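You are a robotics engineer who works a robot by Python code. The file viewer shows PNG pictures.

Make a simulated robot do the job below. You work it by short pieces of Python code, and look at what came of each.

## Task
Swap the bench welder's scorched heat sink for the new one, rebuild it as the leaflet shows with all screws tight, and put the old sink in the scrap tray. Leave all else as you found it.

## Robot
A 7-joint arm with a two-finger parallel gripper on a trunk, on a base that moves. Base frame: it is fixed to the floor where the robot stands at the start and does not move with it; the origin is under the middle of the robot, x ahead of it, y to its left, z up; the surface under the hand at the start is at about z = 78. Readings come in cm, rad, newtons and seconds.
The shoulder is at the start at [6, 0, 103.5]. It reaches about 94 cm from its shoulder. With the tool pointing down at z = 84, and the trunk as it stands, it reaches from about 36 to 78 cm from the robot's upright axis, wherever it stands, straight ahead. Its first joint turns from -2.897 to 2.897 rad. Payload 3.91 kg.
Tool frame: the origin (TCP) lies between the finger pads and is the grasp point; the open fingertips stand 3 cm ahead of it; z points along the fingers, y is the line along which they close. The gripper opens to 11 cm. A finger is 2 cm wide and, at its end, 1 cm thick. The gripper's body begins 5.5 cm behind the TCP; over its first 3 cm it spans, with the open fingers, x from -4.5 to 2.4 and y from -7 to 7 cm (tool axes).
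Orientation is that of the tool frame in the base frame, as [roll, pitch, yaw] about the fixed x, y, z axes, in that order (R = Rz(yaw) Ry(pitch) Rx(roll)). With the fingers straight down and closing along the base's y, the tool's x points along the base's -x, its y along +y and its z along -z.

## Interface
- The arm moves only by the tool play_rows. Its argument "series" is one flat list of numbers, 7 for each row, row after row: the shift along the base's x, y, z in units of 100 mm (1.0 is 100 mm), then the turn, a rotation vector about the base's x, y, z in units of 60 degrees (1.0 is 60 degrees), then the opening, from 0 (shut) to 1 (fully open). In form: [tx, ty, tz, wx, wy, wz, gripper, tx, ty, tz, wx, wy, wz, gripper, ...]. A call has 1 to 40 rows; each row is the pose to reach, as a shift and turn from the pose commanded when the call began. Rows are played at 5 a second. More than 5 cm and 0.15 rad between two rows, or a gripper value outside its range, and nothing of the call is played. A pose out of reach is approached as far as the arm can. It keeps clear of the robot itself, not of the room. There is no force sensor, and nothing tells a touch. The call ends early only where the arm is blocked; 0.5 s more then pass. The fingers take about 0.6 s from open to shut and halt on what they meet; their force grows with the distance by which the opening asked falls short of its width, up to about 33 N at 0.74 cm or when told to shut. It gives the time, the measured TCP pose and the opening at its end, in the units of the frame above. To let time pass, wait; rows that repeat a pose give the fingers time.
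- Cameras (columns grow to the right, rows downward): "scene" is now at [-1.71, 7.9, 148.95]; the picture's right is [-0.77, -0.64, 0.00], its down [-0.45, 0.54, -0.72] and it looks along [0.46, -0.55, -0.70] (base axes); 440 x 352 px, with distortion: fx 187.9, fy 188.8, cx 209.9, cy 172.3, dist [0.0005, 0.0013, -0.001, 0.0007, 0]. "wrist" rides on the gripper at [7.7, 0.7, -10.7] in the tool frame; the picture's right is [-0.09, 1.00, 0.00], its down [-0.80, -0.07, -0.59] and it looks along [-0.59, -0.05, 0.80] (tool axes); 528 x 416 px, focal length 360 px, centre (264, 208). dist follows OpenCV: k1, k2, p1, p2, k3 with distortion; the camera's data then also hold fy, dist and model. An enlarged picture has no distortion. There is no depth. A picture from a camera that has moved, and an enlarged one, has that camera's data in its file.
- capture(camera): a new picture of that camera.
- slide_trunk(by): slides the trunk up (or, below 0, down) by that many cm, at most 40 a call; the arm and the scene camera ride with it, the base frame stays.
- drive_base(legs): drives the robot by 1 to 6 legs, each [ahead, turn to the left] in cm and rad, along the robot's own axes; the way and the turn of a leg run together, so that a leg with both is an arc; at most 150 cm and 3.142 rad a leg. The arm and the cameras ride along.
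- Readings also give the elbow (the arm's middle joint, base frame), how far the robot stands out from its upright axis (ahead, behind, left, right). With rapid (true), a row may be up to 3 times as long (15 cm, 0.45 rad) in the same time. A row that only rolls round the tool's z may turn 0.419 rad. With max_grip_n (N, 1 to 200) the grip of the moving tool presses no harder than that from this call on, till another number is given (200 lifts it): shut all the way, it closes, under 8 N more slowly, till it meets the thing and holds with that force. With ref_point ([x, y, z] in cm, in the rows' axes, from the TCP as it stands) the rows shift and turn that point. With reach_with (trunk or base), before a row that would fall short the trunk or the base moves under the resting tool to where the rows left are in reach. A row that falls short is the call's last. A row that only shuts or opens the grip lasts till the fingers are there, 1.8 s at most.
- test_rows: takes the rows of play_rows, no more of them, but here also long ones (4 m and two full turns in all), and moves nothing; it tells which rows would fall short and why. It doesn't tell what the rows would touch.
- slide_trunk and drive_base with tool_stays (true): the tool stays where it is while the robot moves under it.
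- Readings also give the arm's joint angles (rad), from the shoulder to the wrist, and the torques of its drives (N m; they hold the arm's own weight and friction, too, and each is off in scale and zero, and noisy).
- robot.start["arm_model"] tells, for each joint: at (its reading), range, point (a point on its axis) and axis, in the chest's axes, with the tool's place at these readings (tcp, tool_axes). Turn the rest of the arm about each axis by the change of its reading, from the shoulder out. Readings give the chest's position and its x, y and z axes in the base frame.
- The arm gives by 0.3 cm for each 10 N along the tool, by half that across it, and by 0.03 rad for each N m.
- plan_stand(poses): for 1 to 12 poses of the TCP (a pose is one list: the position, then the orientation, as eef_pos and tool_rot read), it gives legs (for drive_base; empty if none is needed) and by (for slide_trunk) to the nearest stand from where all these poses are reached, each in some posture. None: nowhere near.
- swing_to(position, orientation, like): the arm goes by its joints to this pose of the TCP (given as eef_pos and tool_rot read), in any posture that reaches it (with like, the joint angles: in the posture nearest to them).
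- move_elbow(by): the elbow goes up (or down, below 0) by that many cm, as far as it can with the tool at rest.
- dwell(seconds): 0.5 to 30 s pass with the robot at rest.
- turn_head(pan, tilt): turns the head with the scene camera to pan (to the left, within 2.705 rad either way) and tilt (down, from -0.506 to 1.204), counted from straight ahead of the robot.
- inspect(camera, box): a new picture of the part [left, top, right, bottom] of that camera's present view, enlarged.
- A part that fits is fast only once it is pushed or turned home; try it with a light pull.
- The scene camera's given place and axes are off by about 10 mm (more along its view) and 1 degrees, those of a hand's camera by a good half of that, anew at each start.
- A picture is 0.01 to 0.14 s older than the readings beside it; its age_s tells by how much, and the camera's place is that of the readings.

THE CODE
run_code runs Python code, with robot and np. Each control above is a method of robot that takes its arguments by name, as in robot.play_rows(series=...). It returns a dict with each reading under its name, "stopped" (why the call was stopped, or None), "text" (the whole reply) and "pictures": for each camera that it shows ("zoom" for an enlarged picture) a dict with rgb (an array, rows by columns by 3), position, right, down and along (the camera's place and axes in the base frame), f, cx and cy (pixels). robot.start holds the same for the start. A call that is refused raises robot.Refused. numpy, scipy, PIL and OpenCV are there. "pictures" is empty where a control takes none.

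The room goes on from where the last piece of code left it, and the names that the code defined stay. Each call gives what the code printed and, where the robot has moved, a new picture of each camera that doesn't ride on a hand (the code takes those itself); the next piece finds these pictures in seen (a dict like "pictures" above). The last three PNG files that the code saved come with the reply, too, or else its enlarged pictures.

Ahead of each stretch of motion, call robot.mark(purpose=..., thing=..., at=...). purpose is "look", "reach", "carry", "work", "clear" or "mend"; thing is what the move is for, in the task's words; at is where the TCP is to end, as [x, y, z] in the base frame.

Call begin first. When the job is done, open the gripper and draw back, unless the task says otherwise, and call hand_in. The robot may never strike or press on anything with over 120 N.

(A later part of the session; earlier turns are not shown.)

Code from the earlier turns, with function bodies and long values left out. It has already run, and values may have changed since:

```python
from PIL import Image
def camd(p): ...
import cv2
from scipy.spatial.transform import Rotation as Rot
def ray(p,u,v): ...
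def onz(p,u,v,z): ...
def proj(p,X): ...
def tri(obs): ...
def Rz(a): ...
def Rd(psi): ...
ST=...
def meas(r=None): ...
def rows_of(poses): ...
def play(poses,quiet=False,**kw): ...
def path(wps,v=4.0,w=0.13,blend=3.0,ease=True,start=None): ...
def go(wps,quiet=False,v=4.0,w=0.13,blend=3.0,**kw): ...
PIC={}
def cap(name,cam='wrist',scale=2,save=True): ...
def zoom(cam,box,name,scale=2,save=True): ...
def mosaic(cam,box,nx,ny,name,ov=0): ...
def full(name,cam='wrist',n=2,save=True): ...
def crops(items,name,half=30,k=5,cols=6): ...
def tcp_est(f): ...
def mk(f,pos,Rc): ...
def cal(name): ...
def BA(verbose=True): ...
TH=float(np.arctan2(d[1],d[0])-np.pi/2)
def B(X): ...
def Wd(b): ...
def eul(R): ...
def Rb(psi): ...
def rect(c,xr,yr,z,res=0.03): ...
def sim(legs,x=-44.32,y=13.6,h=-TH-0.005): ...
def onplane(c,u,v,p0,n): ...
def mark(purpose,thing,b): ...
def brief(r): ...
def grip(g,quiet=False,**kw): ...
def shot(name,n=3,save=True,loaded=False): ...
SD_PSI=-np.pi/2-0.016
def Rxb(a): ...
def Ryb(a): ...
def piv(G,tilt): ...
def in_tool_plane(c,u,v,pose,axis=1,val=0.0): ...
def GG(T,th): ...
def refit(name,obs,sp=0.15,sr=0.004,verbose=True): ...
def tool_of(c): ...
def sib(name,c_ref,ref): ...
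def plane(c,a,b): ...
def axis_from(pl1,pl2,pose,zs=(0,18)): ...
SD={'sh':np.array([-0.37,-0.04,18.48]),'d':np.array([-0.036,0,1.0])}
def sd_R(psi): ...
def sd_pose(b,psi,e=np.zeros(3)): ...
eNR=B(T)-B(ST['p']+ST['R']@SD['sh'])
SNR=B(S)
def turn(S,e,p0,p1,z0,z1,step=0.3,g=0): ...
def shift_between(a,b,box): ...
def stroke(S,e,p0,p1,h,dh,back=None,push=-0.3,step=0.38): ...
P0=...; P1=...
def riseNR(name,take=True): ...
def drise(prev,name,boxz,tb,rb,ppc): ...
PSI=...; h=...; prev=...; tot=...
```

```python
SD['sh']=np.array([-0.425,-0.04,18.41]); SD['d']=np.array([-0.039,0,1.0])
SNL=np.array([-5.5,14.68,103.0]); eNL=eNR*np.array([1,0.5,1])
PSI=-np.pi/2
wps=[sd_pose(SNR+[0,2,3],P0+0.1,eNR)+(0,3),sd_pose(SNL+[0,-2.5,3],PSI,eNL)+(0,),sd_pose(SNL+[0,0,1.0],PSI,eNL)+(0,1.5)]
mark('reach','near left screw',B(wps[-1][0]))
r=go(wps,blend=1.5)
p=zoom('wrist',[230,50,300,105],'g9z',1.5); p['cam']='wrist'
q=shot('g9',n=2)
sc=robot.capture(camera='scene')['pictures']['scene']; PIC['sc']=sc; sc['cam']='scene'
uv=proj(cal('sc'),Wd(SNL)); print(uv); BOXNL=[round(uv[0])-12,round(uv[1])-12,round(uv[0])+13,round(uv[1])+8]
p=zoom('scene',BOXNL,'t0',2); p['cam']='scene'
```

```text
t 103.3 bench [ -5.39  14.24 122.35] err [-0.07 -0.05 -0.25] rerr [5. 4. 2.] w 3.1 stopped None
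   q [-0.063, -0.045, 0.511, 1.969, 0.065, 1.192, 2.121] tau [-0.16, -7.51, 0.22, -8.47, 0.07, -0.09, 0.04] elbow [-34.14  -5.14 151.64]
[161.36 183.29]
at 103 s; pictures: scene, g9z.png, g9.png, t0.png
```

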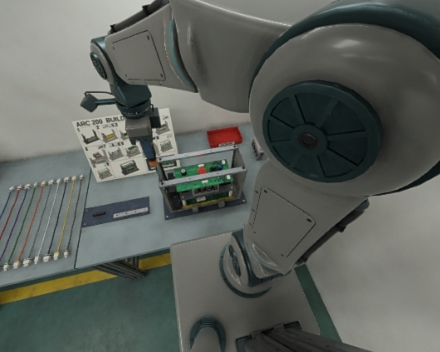

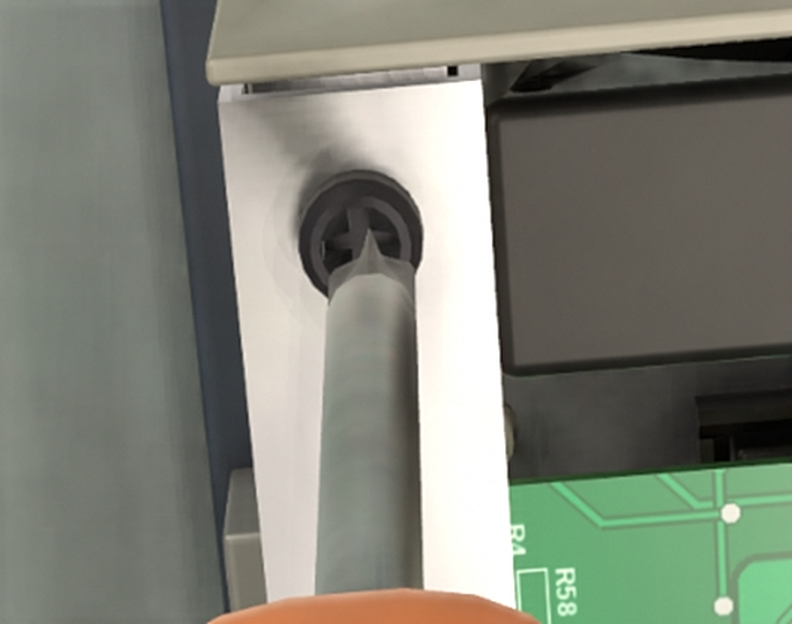

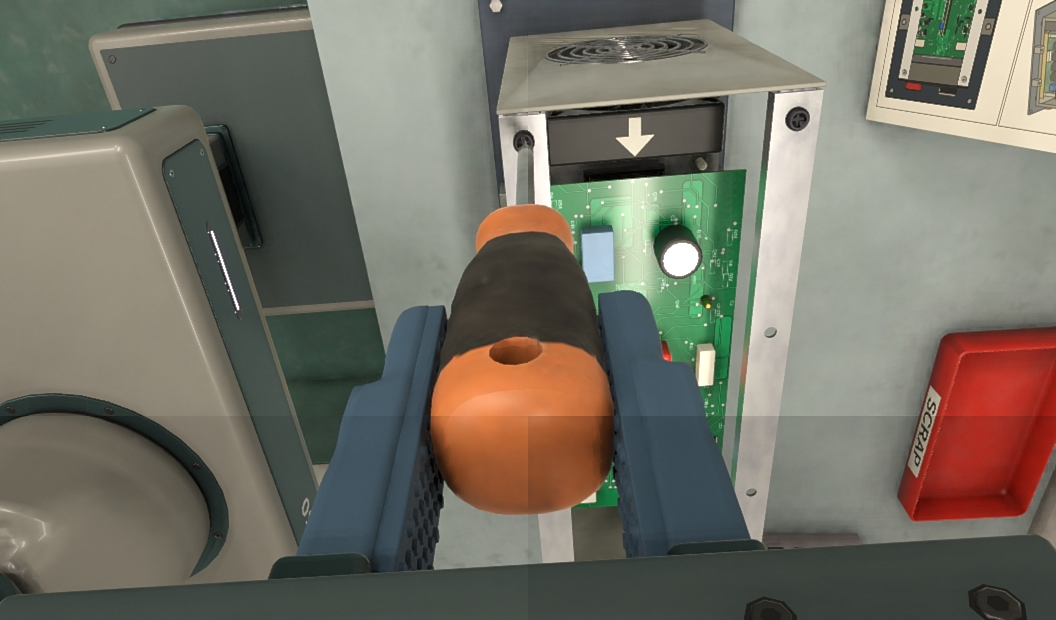

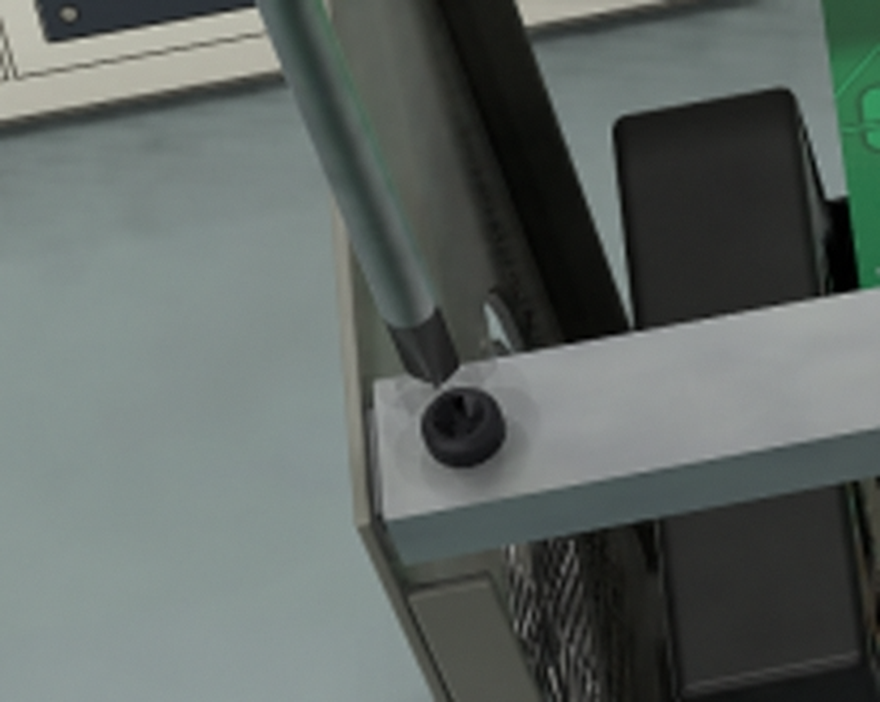

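```python
cw=refit('g9',[('scrNL',523.7,141.5),('scrFL',798.5,119),('holeF1',770,332),('holeF2',751,492),('brdFL',746,170)],sp=0.1,sr=0.003)
cwz=sib('g9z',cw,'g9'); cs=refit('t0',[('scrNL',461/2,414/2)],sp=0.3,sr=0.005)
S,r1=tri([(cs,461/2,414/2),(cwz,361/1.5,239/1.5)]); T,r2=tri([(cs,433/2,359/2),(cwz,371.5/1.5,260/1.5)])
pose=tool_of(cw); print(B(S),r1,B(T),r2,'shoulder in tool',pose[1].T@(T-pose[0]),'model',B(pose[0]+pose[1]@SD['sh']))
print('e',B(T)-B(ST['p']+ST['R']@SD['sh']),'was',eNL)
print('ppc',proj(cs,S+[0,0,1])-proj(cs,S))
```

```text
g9 refit [0.04 0.   0.06] [ 4.1 -0.5  1.5] res [0.6 0.5 0.3 0.2 0.7]
t0 refit [0.01 0.12 0.  ] [ 1.9 -0.2  1.3] res [0.1]
[ -5.51  14.68 102.96] [np.float64(0.00041240004677015887), np.float64(0.00041240004677208425)] [ -5.41  14.76 103.99] [np.float64(0.011526012633703068), np.float64(0.011526012633697874)] shoulder in tool [-0.43 -0.04 18.5 ] model [ -5.41  14.77 104.08]
e [-0.05  0.18 -0.2 ] was [-0.14  0.1  -0.18]
ppc [ -9.91 -23.52]
at 103 s; pictures: none, as the robot has not moved
```

```python
eNL=np.array([-0.05,0.18,-0.2]); SNL=np.array([-5.5,14.68,102.98]); PSI=-np.pi/2
mark('work','near left screw',B(sd_pose(SNL,np.pi,eNL)[0]))
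r=play([sd_pose(SNL+[0,0,z],PSI+a,eNL)+(0,) for z,a in ((0.5,0),(0.05,0),(-0.4,0),(-0.4,0.06))])
r=play([sd_pose(SNL+[0,0,-0.4],PSI+a,eNL)+(0,) for a in (0.13,0.2)]); PSI+=0.2
P0L=-np.pi/2-0.05; P1L=P0L+1.5*np.pi
ps=turn(SNL,eNL,PSI,P1L,-0.35,-0.25,step=0.38)+[sd_pose(SNL+[0,0,0.25],P1L,eNL)+(0,),sd_pose(SNL+[0,0,0.95],P1L,eNL)+(0,)]+turn(SNL,eNL,P1L,P0L,1.05,1.05,step=0.42)
print(robot.test_rows(series=rows_of(ps))['text'])
r=play(ps,rapid=True); PSI=P0L; totL=P1L+np.pi/2
d=drise('t0','t1',BOXNL,(208,205,256,238),(175,240,215,290),23.5)
p=zoom('wrist',[230,50,300,105],'g9z',1.5)
```

```text
t 104.5 bench [ -5.68  14.26 121.47] err [-0.28  0.05  0.28] rerr [ 2. -3.  3.] w 3.1 stopped None
   q [-0.068, -0.044, 0.513, 1.995, 0.059, 1.161, 2.07] tau [-0.51, -3.81, 0.42, -3.37, -0.08, -0.23, -0.05] elbow [-34.14  -5.14 151.64]
t 105.2 bench [ -5.53  14.38 121.54] err [-0.18  0.16  0.35] rerr [ 1. -0.  4.] w 3.1 stopped None
   q [-0.073, -0.038, 0.508, 1.99, 0.059, 1.169, 1.927] tau [-0.26, -3.98, 0.15, -4.83, 0.12, -0.03, -0.02] elbow [-33.65  -5.02 151.62]
would fall short: row 9, 10, 11, 17, 18, 19 (row 9: joint 6, 7 at its end (1 is at the shoulder); short by 0.1 cm and 0.873 rad; another posture of the arm reaches the last pose; with reach_with the robot looks for a place from which the rows are in reach)
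t 111.2 bench [ -5.56  14.35 122.56] err [-0.13  0.14 -0.08] rerr [ 1.  2. -2.] w 3.1 stopped None
   q [-0.108, -0.052, 0.469, 1.972, 0.063, 1.192, 2.18] tau [0.45, -7.44, 0.0, -8.75, -0.02, 0.09, -0.01] elbow [-34.38  -4.85 151.68]
d rise 0.037 (array([-0.12, -0.75]), 0.992) (array([0.12, 0.12]), 0.999)
at 111 s; pictures: scene, t1.png, g9z.png
```

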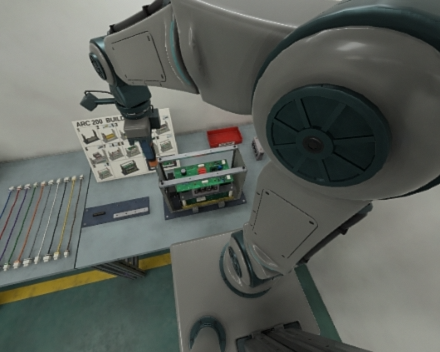

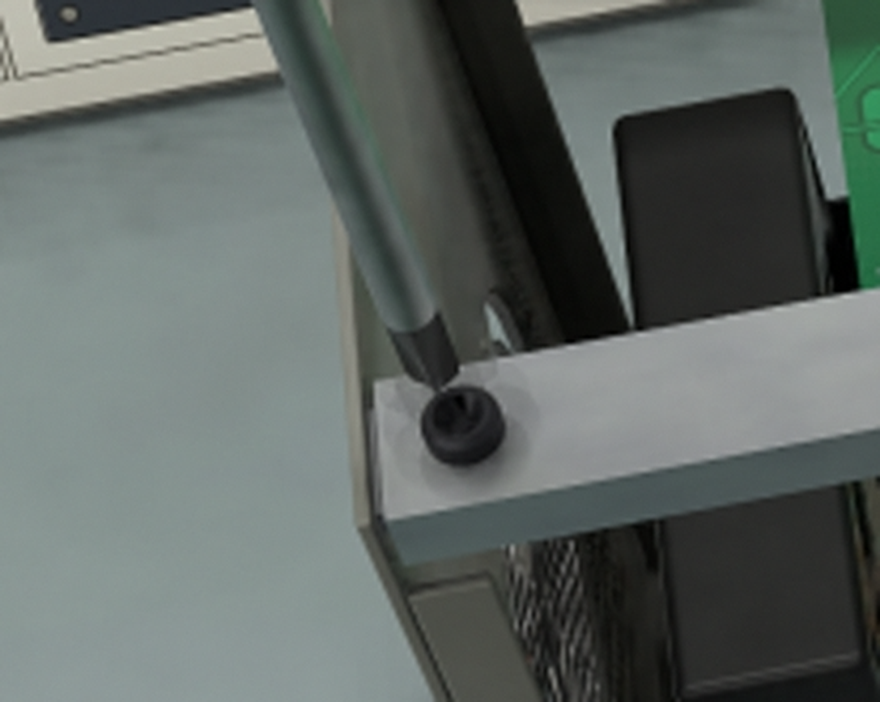

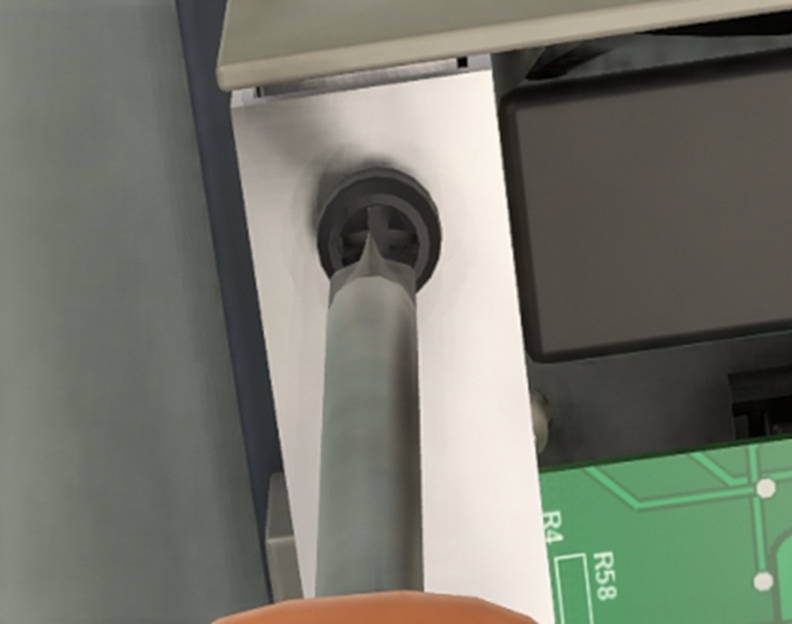

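```python
def rows_of(poses):
    out=[]; prev=np.zeros(3)
    for p,R,g in poses:
        v=Rot.from_matrix(R@ST['R'].T).as_rotvec(); a=np.linalg.norm(v)
        if a>1e-6:
            v=min([v*(a+2*np.pi*k)/a for k in(-1,0,1)],key=lambda u:np.linalg.norm(u-prev))
        prev=v
        out+=list((np.array(p)-ST['p'])/10)+list(v/(np.pi/3))+[float(np.clip(g,0,1))]
    return [float(x) for x in out]
hL=0.05; prev='t1'
ps=stroke(SNL,eNL,P0L,P1L,hL,0.05,back=P0L); txt=robot.test_rows(series=rows_of(ps))['text']; print(txt)
if 'every row' in txt:
    for i in range(5):
        r=play(stroke(SNL,eNL,P0L,P1L,hL,0.05,back=P0L,push=-0.27),rapid=True); totL+=1.5*np.pi
        if r['stopped']: break
        nm='t%d'%(2+i); k=int(hL*23.5); d=drise(prev,nm,BOXNL,(214-k//2,200-k,256-k//2,226-k),(175,240,215,290),23.5); prev=nm; hL+=0.0525
        print('turns',totL/2/np.pi)
        if d<0.01: break
p=zoom('wrist',[230,50,300,105],'g9z',1.5)
```

```text
every row is in reach
t 118.1 bench [ -5.6   14.4  122.58] err [-0.18  0.19 -0.11] rerr [2. 4. 7.] w 3.1 stopped None
   q [-0.145, -0.051, 0.436, 1.969, 0.059, 1.197, 2.176] tau [-0.13, -7.25, 0.11, -8.49, -0.06, -0.11, 0.03] elbow [-34.08  -5.08 151.64]
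d rise 0.064 (array([-0.5 , -1.38]), 0.991) (array([0.12, 0.12]), 0.999)
turns 1.4920422528454051
t 125.0 bench [ -5.59  14.37 122.56] err [-0.17  0.16 -0.19] rerr [-1.  5. -1.] w 3.1 stopped None
   q [-0.166, -0.049, 0.415, 1.969, 0.056, 1.197, 2.187] tau [0.53, -7.56, 0.19, -8.31, -0.05, -0.09, -0.02] elbow [-34.08  -5.08 151.64]
d rise 0.064 (array([-0.88, -1.75]), 0.982) (array([-0.25, -0.25]), 0.998)
turns 2.242042252845405
t 131.9 bench [ -5.59  14.29 122.65] err [-0.17  0.08 -0.15] rerr [-1.  5.  2.] w 3.1 stopped None
   q [-0.182, -0.049, 0.401, 1.967, 0.058, 1.201, 2.183] tau [0.13, -8.31, -0.04, -8.67, 0.05, 0.07, -0.02] elbow [-34.08  -5.08 151.64]
d rise 0.048 (array([-0.25, -0.88]), 0.991) (array([0.12, 0.25]), 0.998)
turns 2.992042252845405
t 138.8 bench [ -5.56  14.29 122.67] err [-0.13  0.08 -0.18] rerr [-1.  5.  2.] w 3.1 stopped None
   q [-0.195, -0.049, 0.387, 1.965, 0.054, 1.201, 2.187] tau [0.51, -8.32, -0.23, -8.59, 0.06, 0.09, -0.01] elbow [-34.02  -5.32 151.78]
d rise 0.069 (array([-0.62, -1.88]), 0.989) (array([-0.12, -0.25]), 0.999)
turns 3.7420422528454056
t 145.8 bench [ -5.7   14.35 122.74] err [-0.28  0.14 -0.16] rerr [-2. -3.  0.] w 3.1 stopped None
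   q [-0.201, -0.054, 0.382, 1.969, 0.052, 1.199, 2.187] tau [0.73, -7.2, -0.34, -8.69, 0.1, 0.0, -0.07] elbow [-34.19  -5.4  151.68]
d rise 0.064 (array([-0.38, -1.75]), 0.987) (array([ 0.  , -0.25]), 0.999)
turns 4.492042252845405
at 146 s; pictures: scene, t5.png, t6.png, g9z.png
```

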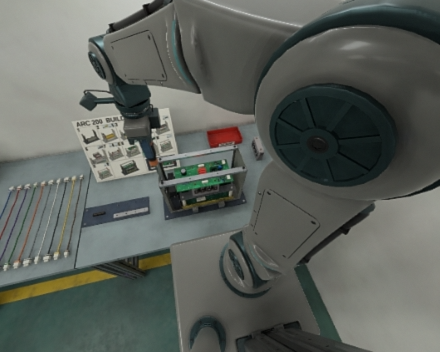

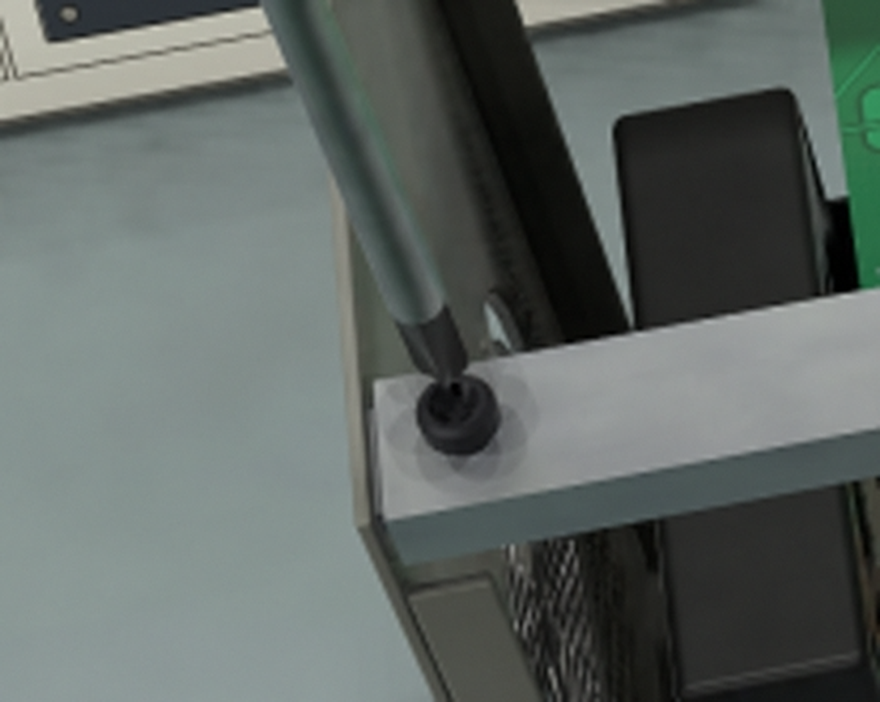

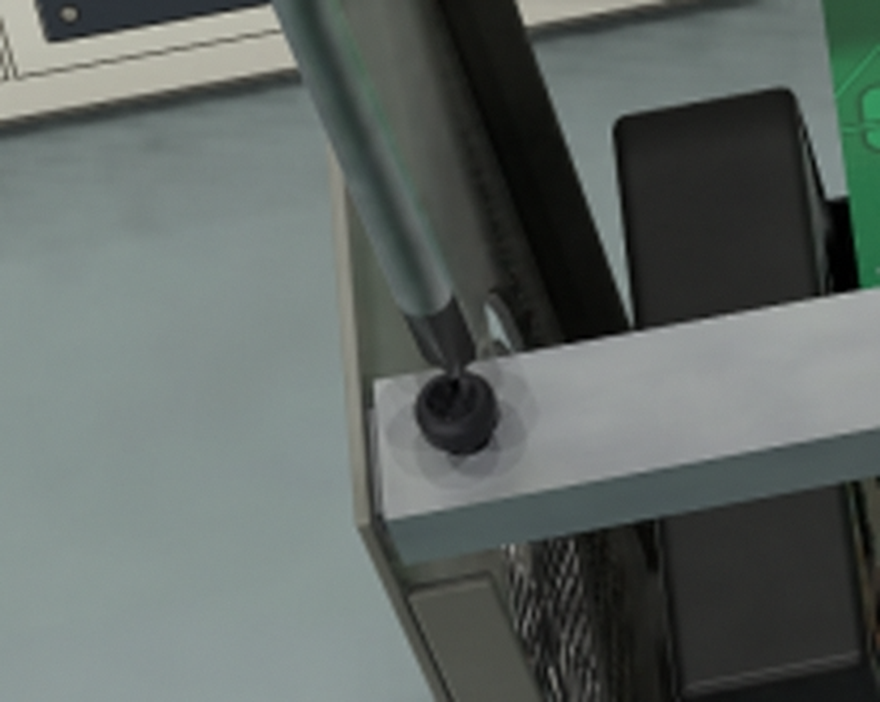

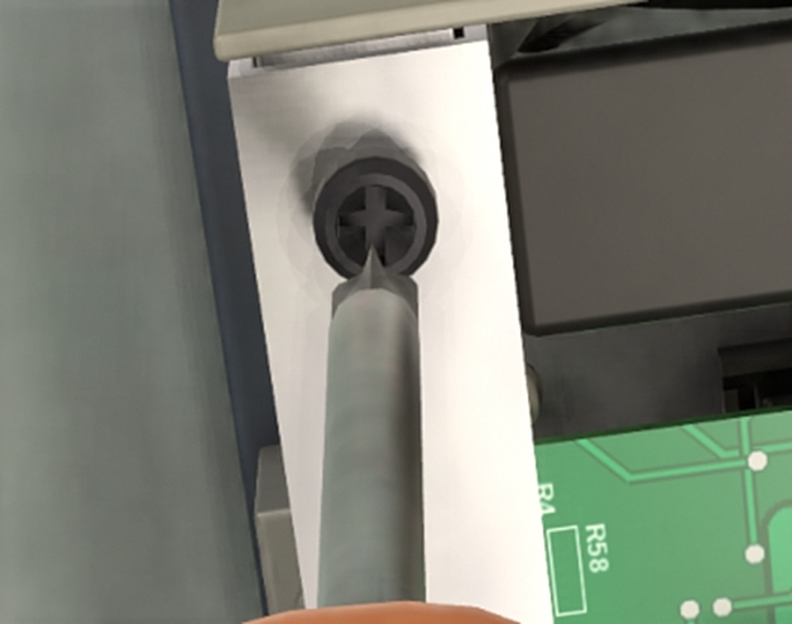

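```python
SD['sh']=np.array([-0.555,-0.02,18.41]); SD['d']=np.array([-0.046,0,1.0]); hL=0.35
r=play(stroke(SNL,eNL,P0L,P1L,hL,0.05,back=P0L,push=-0.25),rapid=True); totL+=1.5*np.pi
k=8; d=drise('t6','t7',BOXNL,(214-k//2,200-k,256-k//2,226-k),(175,240,215,290),23.5)
p=zoom('wrist',[230,50,300,105],'g9z',1.5)
Image.fromarray(np.hstack([cv2.resize(PIC[k]['rgb'][175:255,180:280],None,fx=5,fy=5,interpolation=cv2.INTER_CUBIC) for k in('t0','t6','t7')])).save('c.png')
```

```text
t 152.8 bench [ -5.6   14.32 122.9 ] err [-0.16  0.12 -0.1 ] rerr [ 3.  3. -1.] w 3.1 stopped None
   q [-0.201, -0.056, 0.375, 1.967, 0.066, 1.201, 2.176] tau [-0.16, -7.87, 0.09, -8.52, -0.06, 0.08, -0.02] elbow [-34.27  -5.25 151.95]
d rise 0.069 (array([ 0.88, -0.88]), 0.976) (array([-0.25,  0.75]), 0.997)
at 153 s; pictures: scene, t7.png, g9z.png, c.png
```

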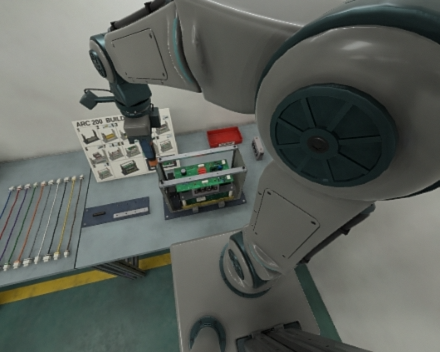

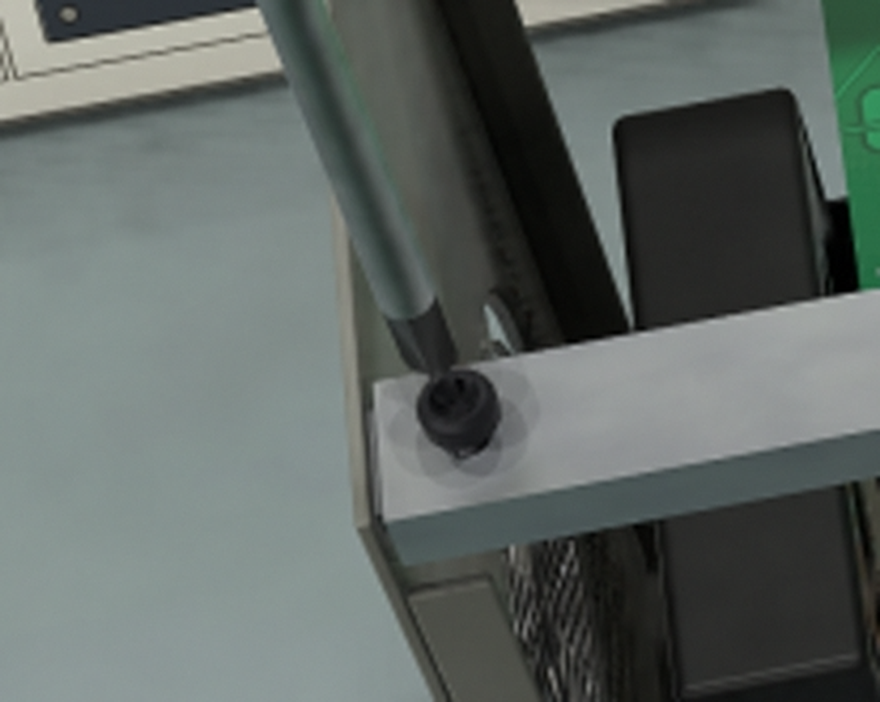

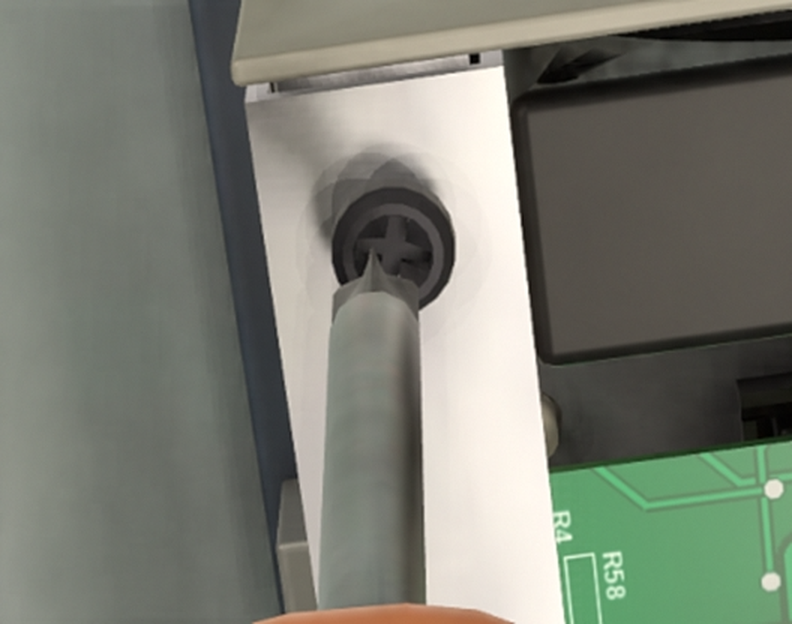

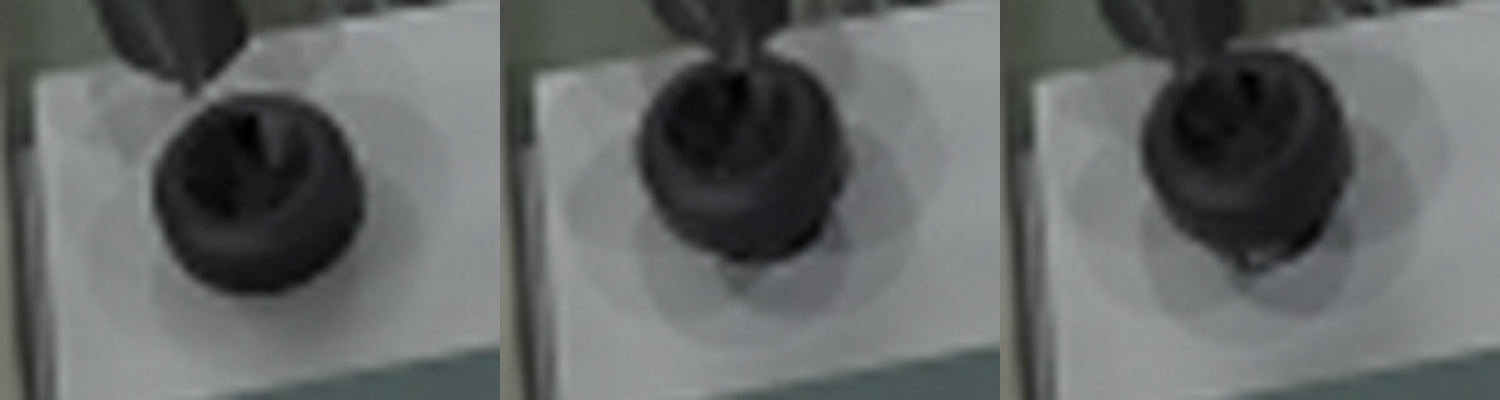

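```python
def laydown_paths(Pv,tipv):
    L=np.linalg.norm(tipv-Pv); dl=np.arctan2(Pv[0]-tipv[0],tipv[2]-Pv[2]); a0=np.radians(45); a1=np.arcsin((79.5-77.9)/L); t0=np.pi/2-a0-dl
    def P(T,al,tilt):
        R=Rxb(-tilt)@Rb(SD_PSI); G=np.array(T)+L*np.array([0,np.cos(al),np.sin(al)]); return Wd(G)-R@Pv,R
    T=np.array([17.0,-26.9,77.9])
    w1=[(ST['p']+[0,0,3],None,0,3),P([15,-12,107.5],a0+0.5*t0,0.5*t0)+(0,),P(T+[0,1,17],a0,t0)+(0,),P(T+[0,0,1.0],a0,t0)+(0,3)]
    w2=[P(T,a0,t0)+(0,1.0)]+[P(T+[0,0.4*f,0],a0+(a1-a0)*f,t0*(1-f))+(0,1.2) for f in np.linspace(0,1,7)[1:]]
    return w1,w2
Pv=np.array([0.2,0,1.6]); tipv=np.array([-0.57,0,18.73])
w1,w2=laydown_paths(Pv,tipv)
ps=path(w1,blend=5); print(len(ps),robot.test_rows(series=rows_of(ps))['text'])
print([np.round(B(p+R@tipv),1).tolist() for p,R,g in ps])
mark('carry','screwdriver',B(w2[-1][0]))
r=play(ps)
r=go(w2,blend=0.5,w=0.08,max_grip_n=10)
q=shot('g10',n=2,loaded=True)
```

```text
20 every row is in reach
[[-5.4, 14.5, 105.2], [-4.8, 13.7, 107.2], [-2.0, 10.0, 107.1], [0.8, 6.3, 107.0], [3.6, 2.6, 107.0], [6.5, -1.1, 107.0], [9.3, -4.8, 107.1], [12.1, -8.4, 107.2], [14.2, -11.8, 106.4], [15.4, -15.1, 104.6], [15.8, -18.1, 101.9], [16.3, -21.0, 99.2], [16.7, -23.8, 96.7], [16.9, -25.6, 94.0], [17.0, -26.1, 91.2], [17.0, -26.3, 88.3], [17.0, -26.5, 85.4], [17.0, -26.7, 82.5], [17.0, -26.8, 79.8], [17.0, -26.9, 78.9]]
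t 157.2 bench [ 16.87 -13.8   92.26] err [-0.12  0.04 -0.08] rerr [ 6.  3. -2.] w 3.1 stopped None
   q [-0.124, 0.866, 0.005, 1.728, -0.963, 0.948, 2.464] tau [0.19, -22.0, -0.61, -5.04, -0.52, 0.68, -0.03] elbow [ -4.34  -3.04 135.4 ]
t 159.9 bench [16.87 -9.69 81.5 ] err [-0.13 -0.07  0.4 ] rerr [-6.  2.  1.] w 3.19 stopped None
   q [0.335, 1.028, 0.387, 1.702, -0.675, 0.555, 2.059] tau [-0.37, -15.83, 3.06, -3.71, 0.01, -0.78, -0.1] elbow [ -2.52 -16.66 130.14]
at 160 s; pictures: scene, g10.png
```

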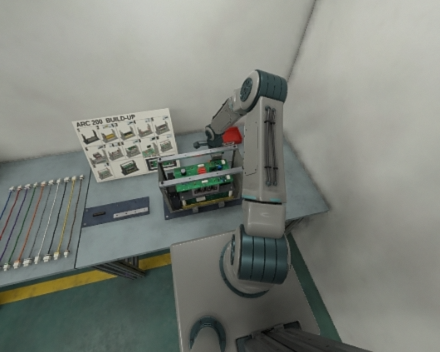

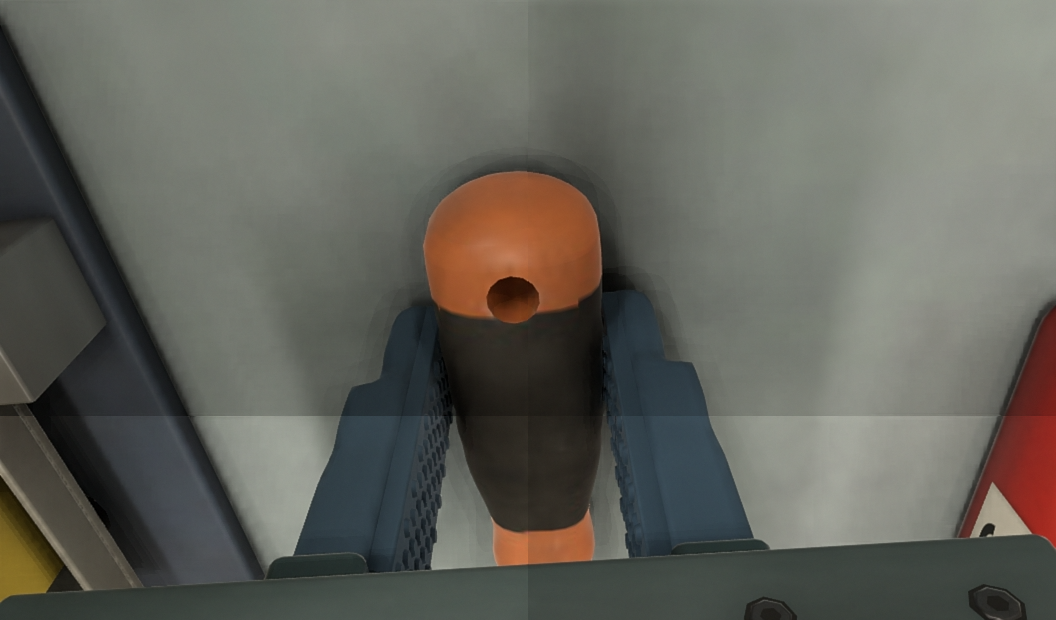

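```python
mark('clear','screwdriver',B(ST['p'])+[0,0,8])
b0=B(ST['p'])
r=play([(Wd(b0+[0,0,0.25]),ST['R'],0.2),(Wd(b0+[0,0,0.3]),ST['R'],0.33),(Wd(b0+[0,0,0.35]),ST['R'],0.48)],quiet=True)
r=go([(Wd(b0+[0,0,14]),None,0.48)],quiet=True)
q=shot('g11',n=2)
mark('reach','near right screw',[-5.4,-14.75,107.6])
r=go([(Wd([16,-10,110]),Rb(-1.15),0.4),(Wd([-3.5,-14.5,111]),Rb(-0.08),0.22),(Wd([-5.4,-14.75,107.6]),Rb(0),0.22,2)],blend=4)
q=shot('g12',n=3)
```

```text
t 165.7 bench [ -5.64 -14.63 107.37] err [-0.24  0.12 -0.23] rerr [ 4. -7.  3.] w 2.46 stopped None
   q [1.674, 0.187, 1.503, 2.391, -0.269, 0.752, 0.024] tau [0.54, -3.58, 1.93, -6.55, -0.06, 0.1, -0.03] elbow [-32.5  -14.45 150.76]
at 166 s; pictures: scene, g11.png, g12.png
```

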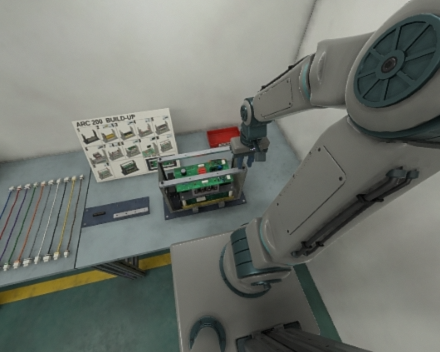

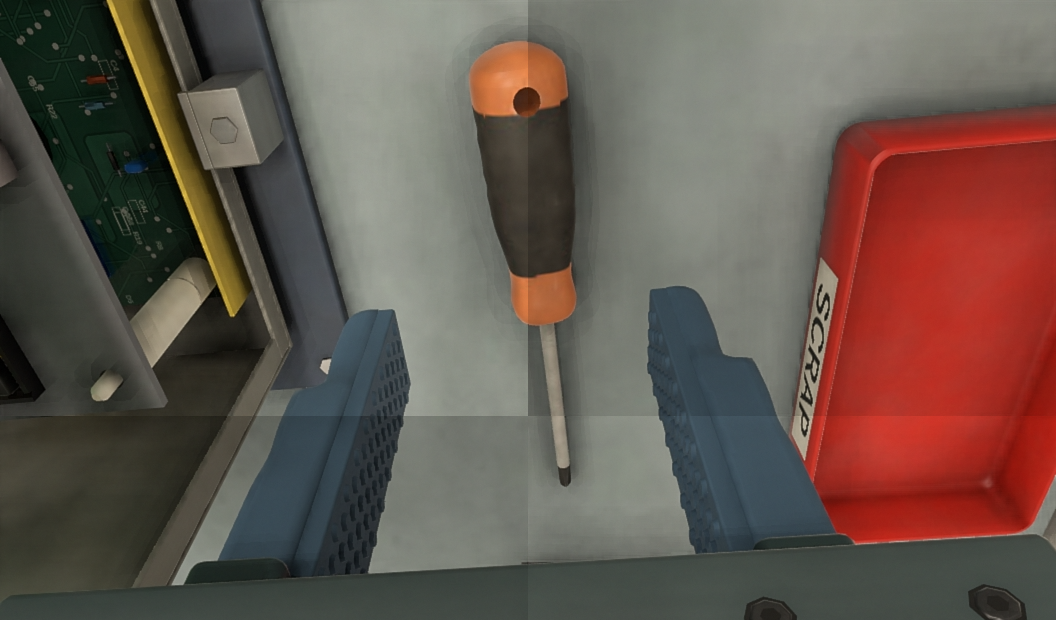

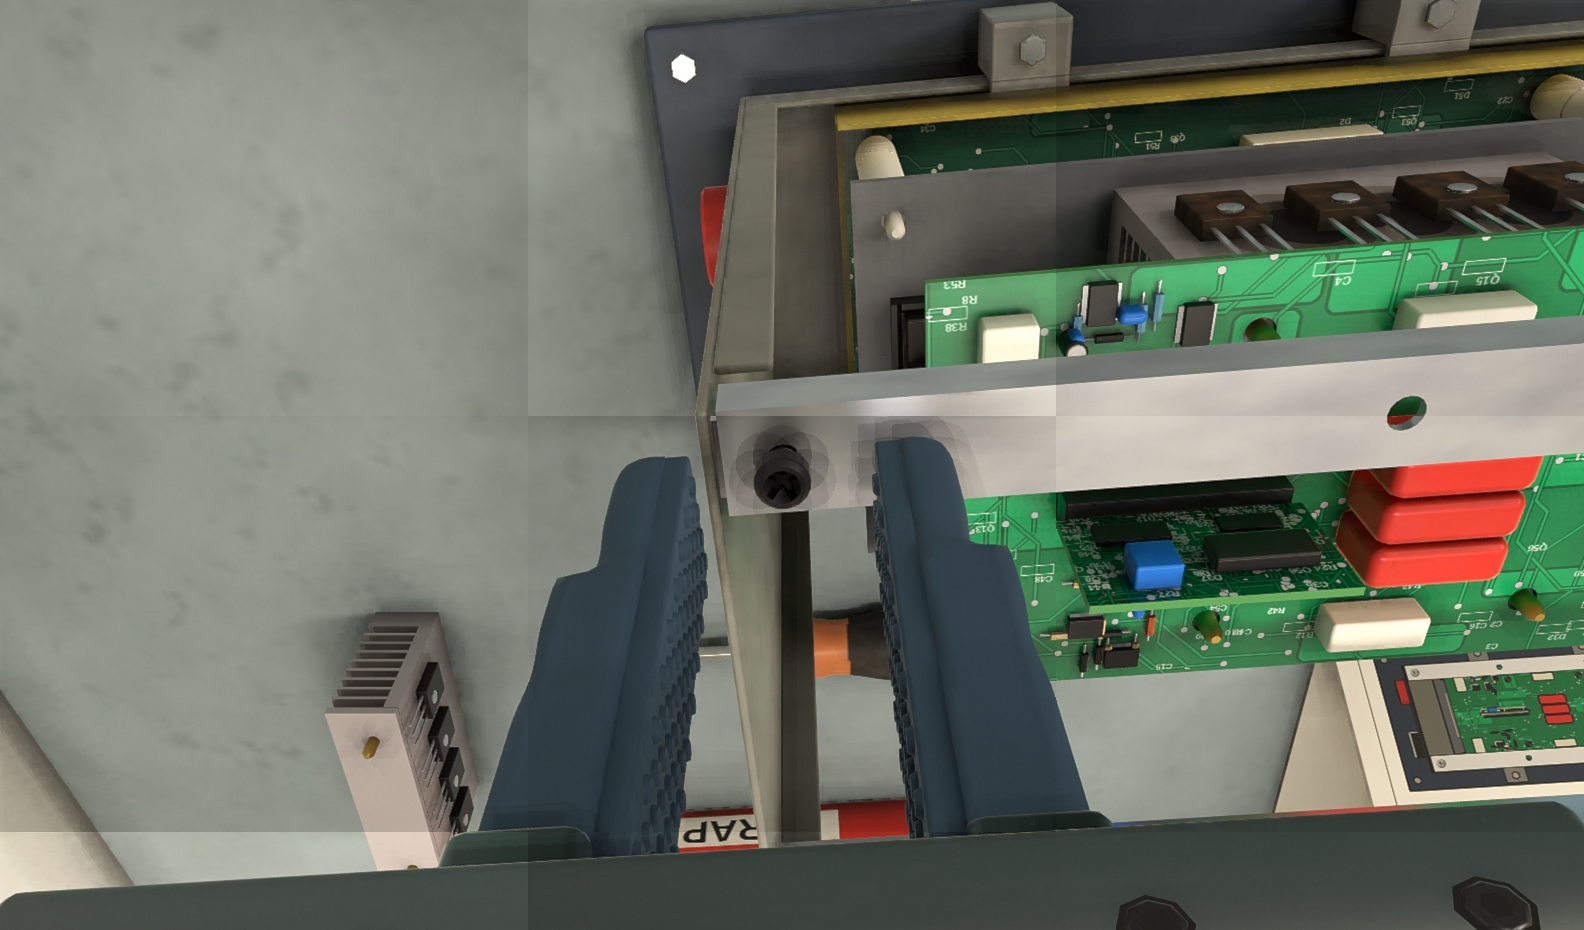

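```python
obs=[('holeN2',1407,413),('boltNR',683,68),('clampR',1032,51),('clampL',1441,13),('brdNR',925,282),('cardTR',1088,608),('cardTL',1365,591),('nsT_NR',327,713),('deckNR',851,181)]
cw=refit('g12',obs,sp=0.15,sr=0.004); pose=tool_of(cw); print('tool',B(pose[0]),'cmd',B(ST['p']),Rot.from_matrix(pose[1]@ST['R'].T).as_rotvec()@Rz(TH)*1000)
tipc=pose[0]+3*pose[1][:,2]; print('fingertip centre',B(tipc))
p=zoom('wrist',[228,125,298,180],'g12z',1.5); p['cam']='wrist'
cwz=sib('g12z',cw,'g12')
for z in (102.6,103.0,103.39): print(z,proj(cwz,Wd([-5.5,-14.69,z]))*1.5)
```

```text
g12 refit [-0.06  0.09 -0.11] [ 0.7 -0.5  1.7] res [2.3 1.8 1.8 0.6 1.5 4.2 2.2 0.7 3.4]
tool [ -5.66 -14.6  107.33] cmd [ -5.4  -14.75 107.6 ] [ 4.15 -3.62  3.52]
fingertip centre [ -5.65 -14.58 104.33]
102.6 [367.92 321.12]
103.0 [367.7  367.67]
103.39 [367.48 414.8 ]
at 166 s; pictures: g12z.png
```

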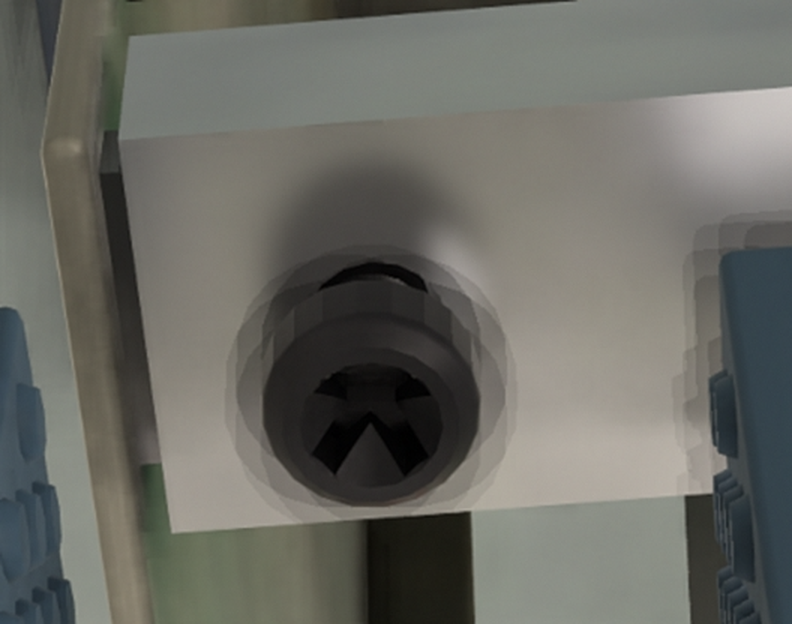

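```python
E=np.array([-0.25,0.17,-0.27])
tgt=np.array([-5.5,-14.69,105.82])-E
mark('reach','near right screw',tgt)
r=go([(Wd(tgt+[0,0,0.7]),None,0.18,1.0),(Wd(tgt),None,0.15,0.6)],blend=0.3)
q=shot('g13',n=3,save=False); p=zoom('wrist',[228,145,298,200],'g13z',1.5); p['cam']='wrist'
r=grip(0,max_grip_n=15)
p=zoom('wrist',[228,145,298,200],'g14z',1.5); p['cam']='wrist'
q=shot('g14',n=3)
```

```text
t 167.1 bench [ -5.54 -14.83 105.92] err [-0.29  0.03 -0.17] rerr [-2.  1.  2.] w 1.86 stopped None
   q [1.511, 0.229, 1.351, 2.4, -0.346, 0.723, 0.101] tau [0.54, -5.43, 2.15, -5.7, 0.05, -0.03, -0.06] elbow [-31.35 -16.23 150.21]
t 167.8 bench [ -5.46 -14.86 105.91] err [-0.21 -0.   -0.18] rerr [-2.  1.  2.] w 0.84 stopped None
   q [1.51, 0.229, 1.351, 2.4, -0.346, 0.723, 0.101] tau [1.1, -5.07, 1.56, -6.12, -0.22, 0.13, -0.05] elbow [-31.35 -16.23 150.21]
at 168 s; pictures: scene, g13z.png, g14z.png, g14.png
```

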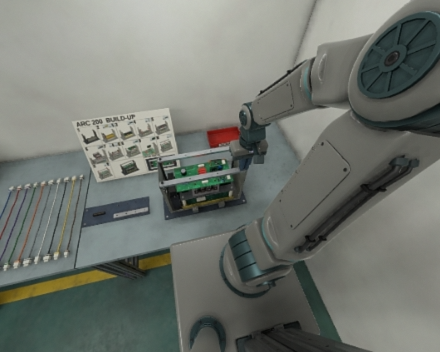

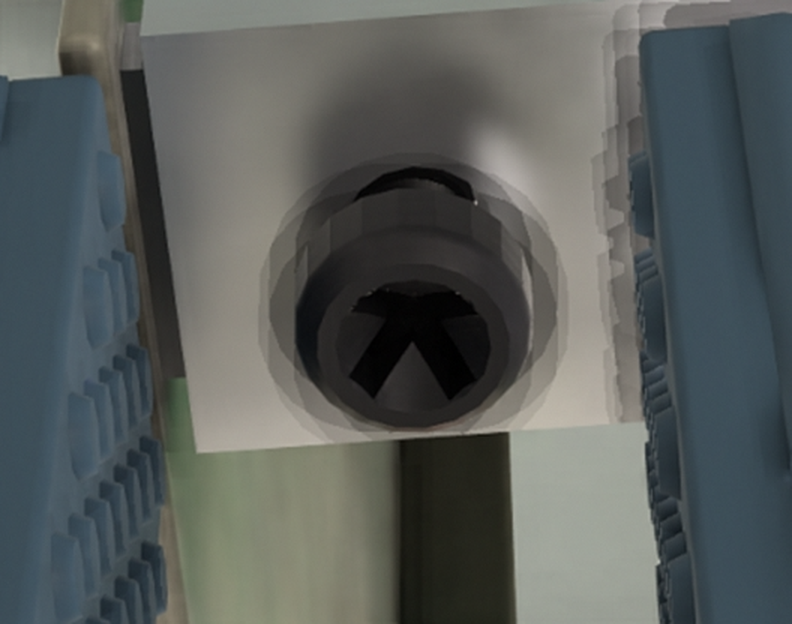

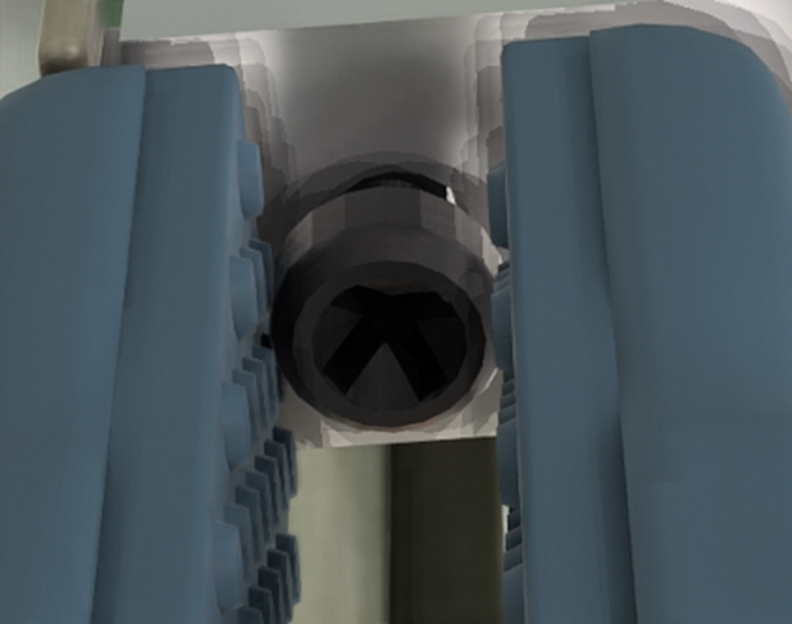

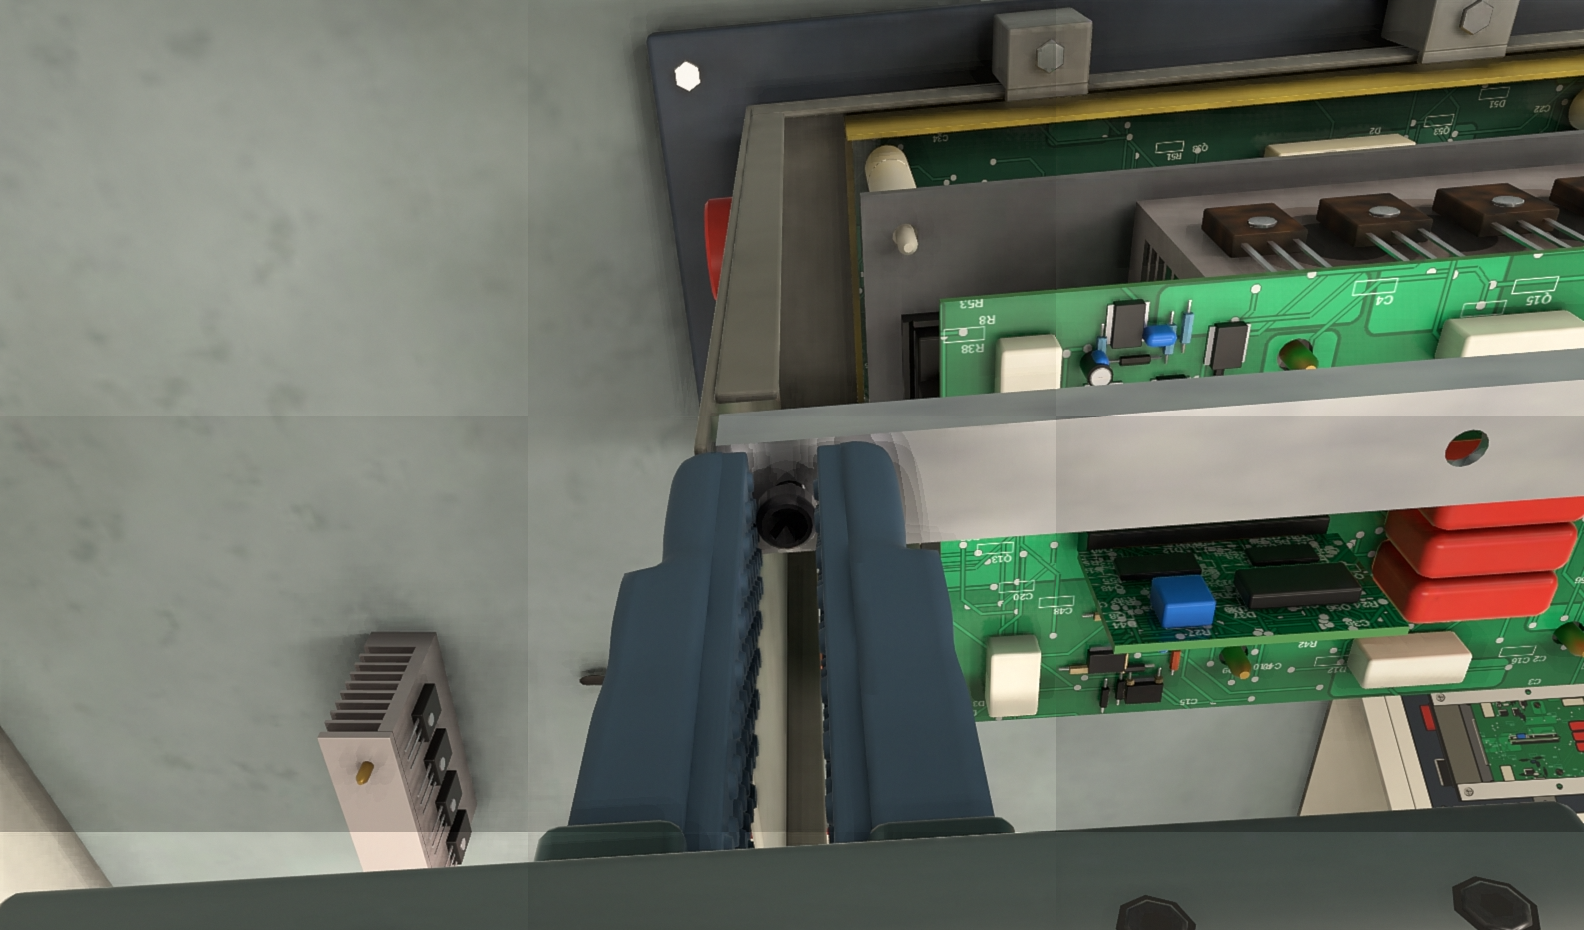

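```python
b0=B(ST['p'])
mark('carry','near right screw',[-2.05,27.46,84.5])
r=go([(Wd(b0+[0,0.05,1.0]),None,0,0.5),(Wd(b0+[0,0.05,3.0]),None,0,1.2)],blend=0)
p=zoom('wrist',[228,135,298,190],'g15z',1.5); p['cam']='wrist'
p=zoom('scene',[228,150,263,178],'s20',2); p['cam']='scene'
```

```text
t 169.3 bench [ -5.41 -14.72 108.94] err [-0.16  0.09 -0.15] rerr [-2.  1.  2.] w 0.79 stopped None
   q [1.799, 0.164, 1.628, 2.361, -0.23, 0.805, -0.007] tau [0.12, -2.15, 1.27, -6.64, 0.0, 0.16, 0.01] elbow [-33.04 -13.73 151.12]
at 169 s; pictures: scene, g15z.png, s20.png
```

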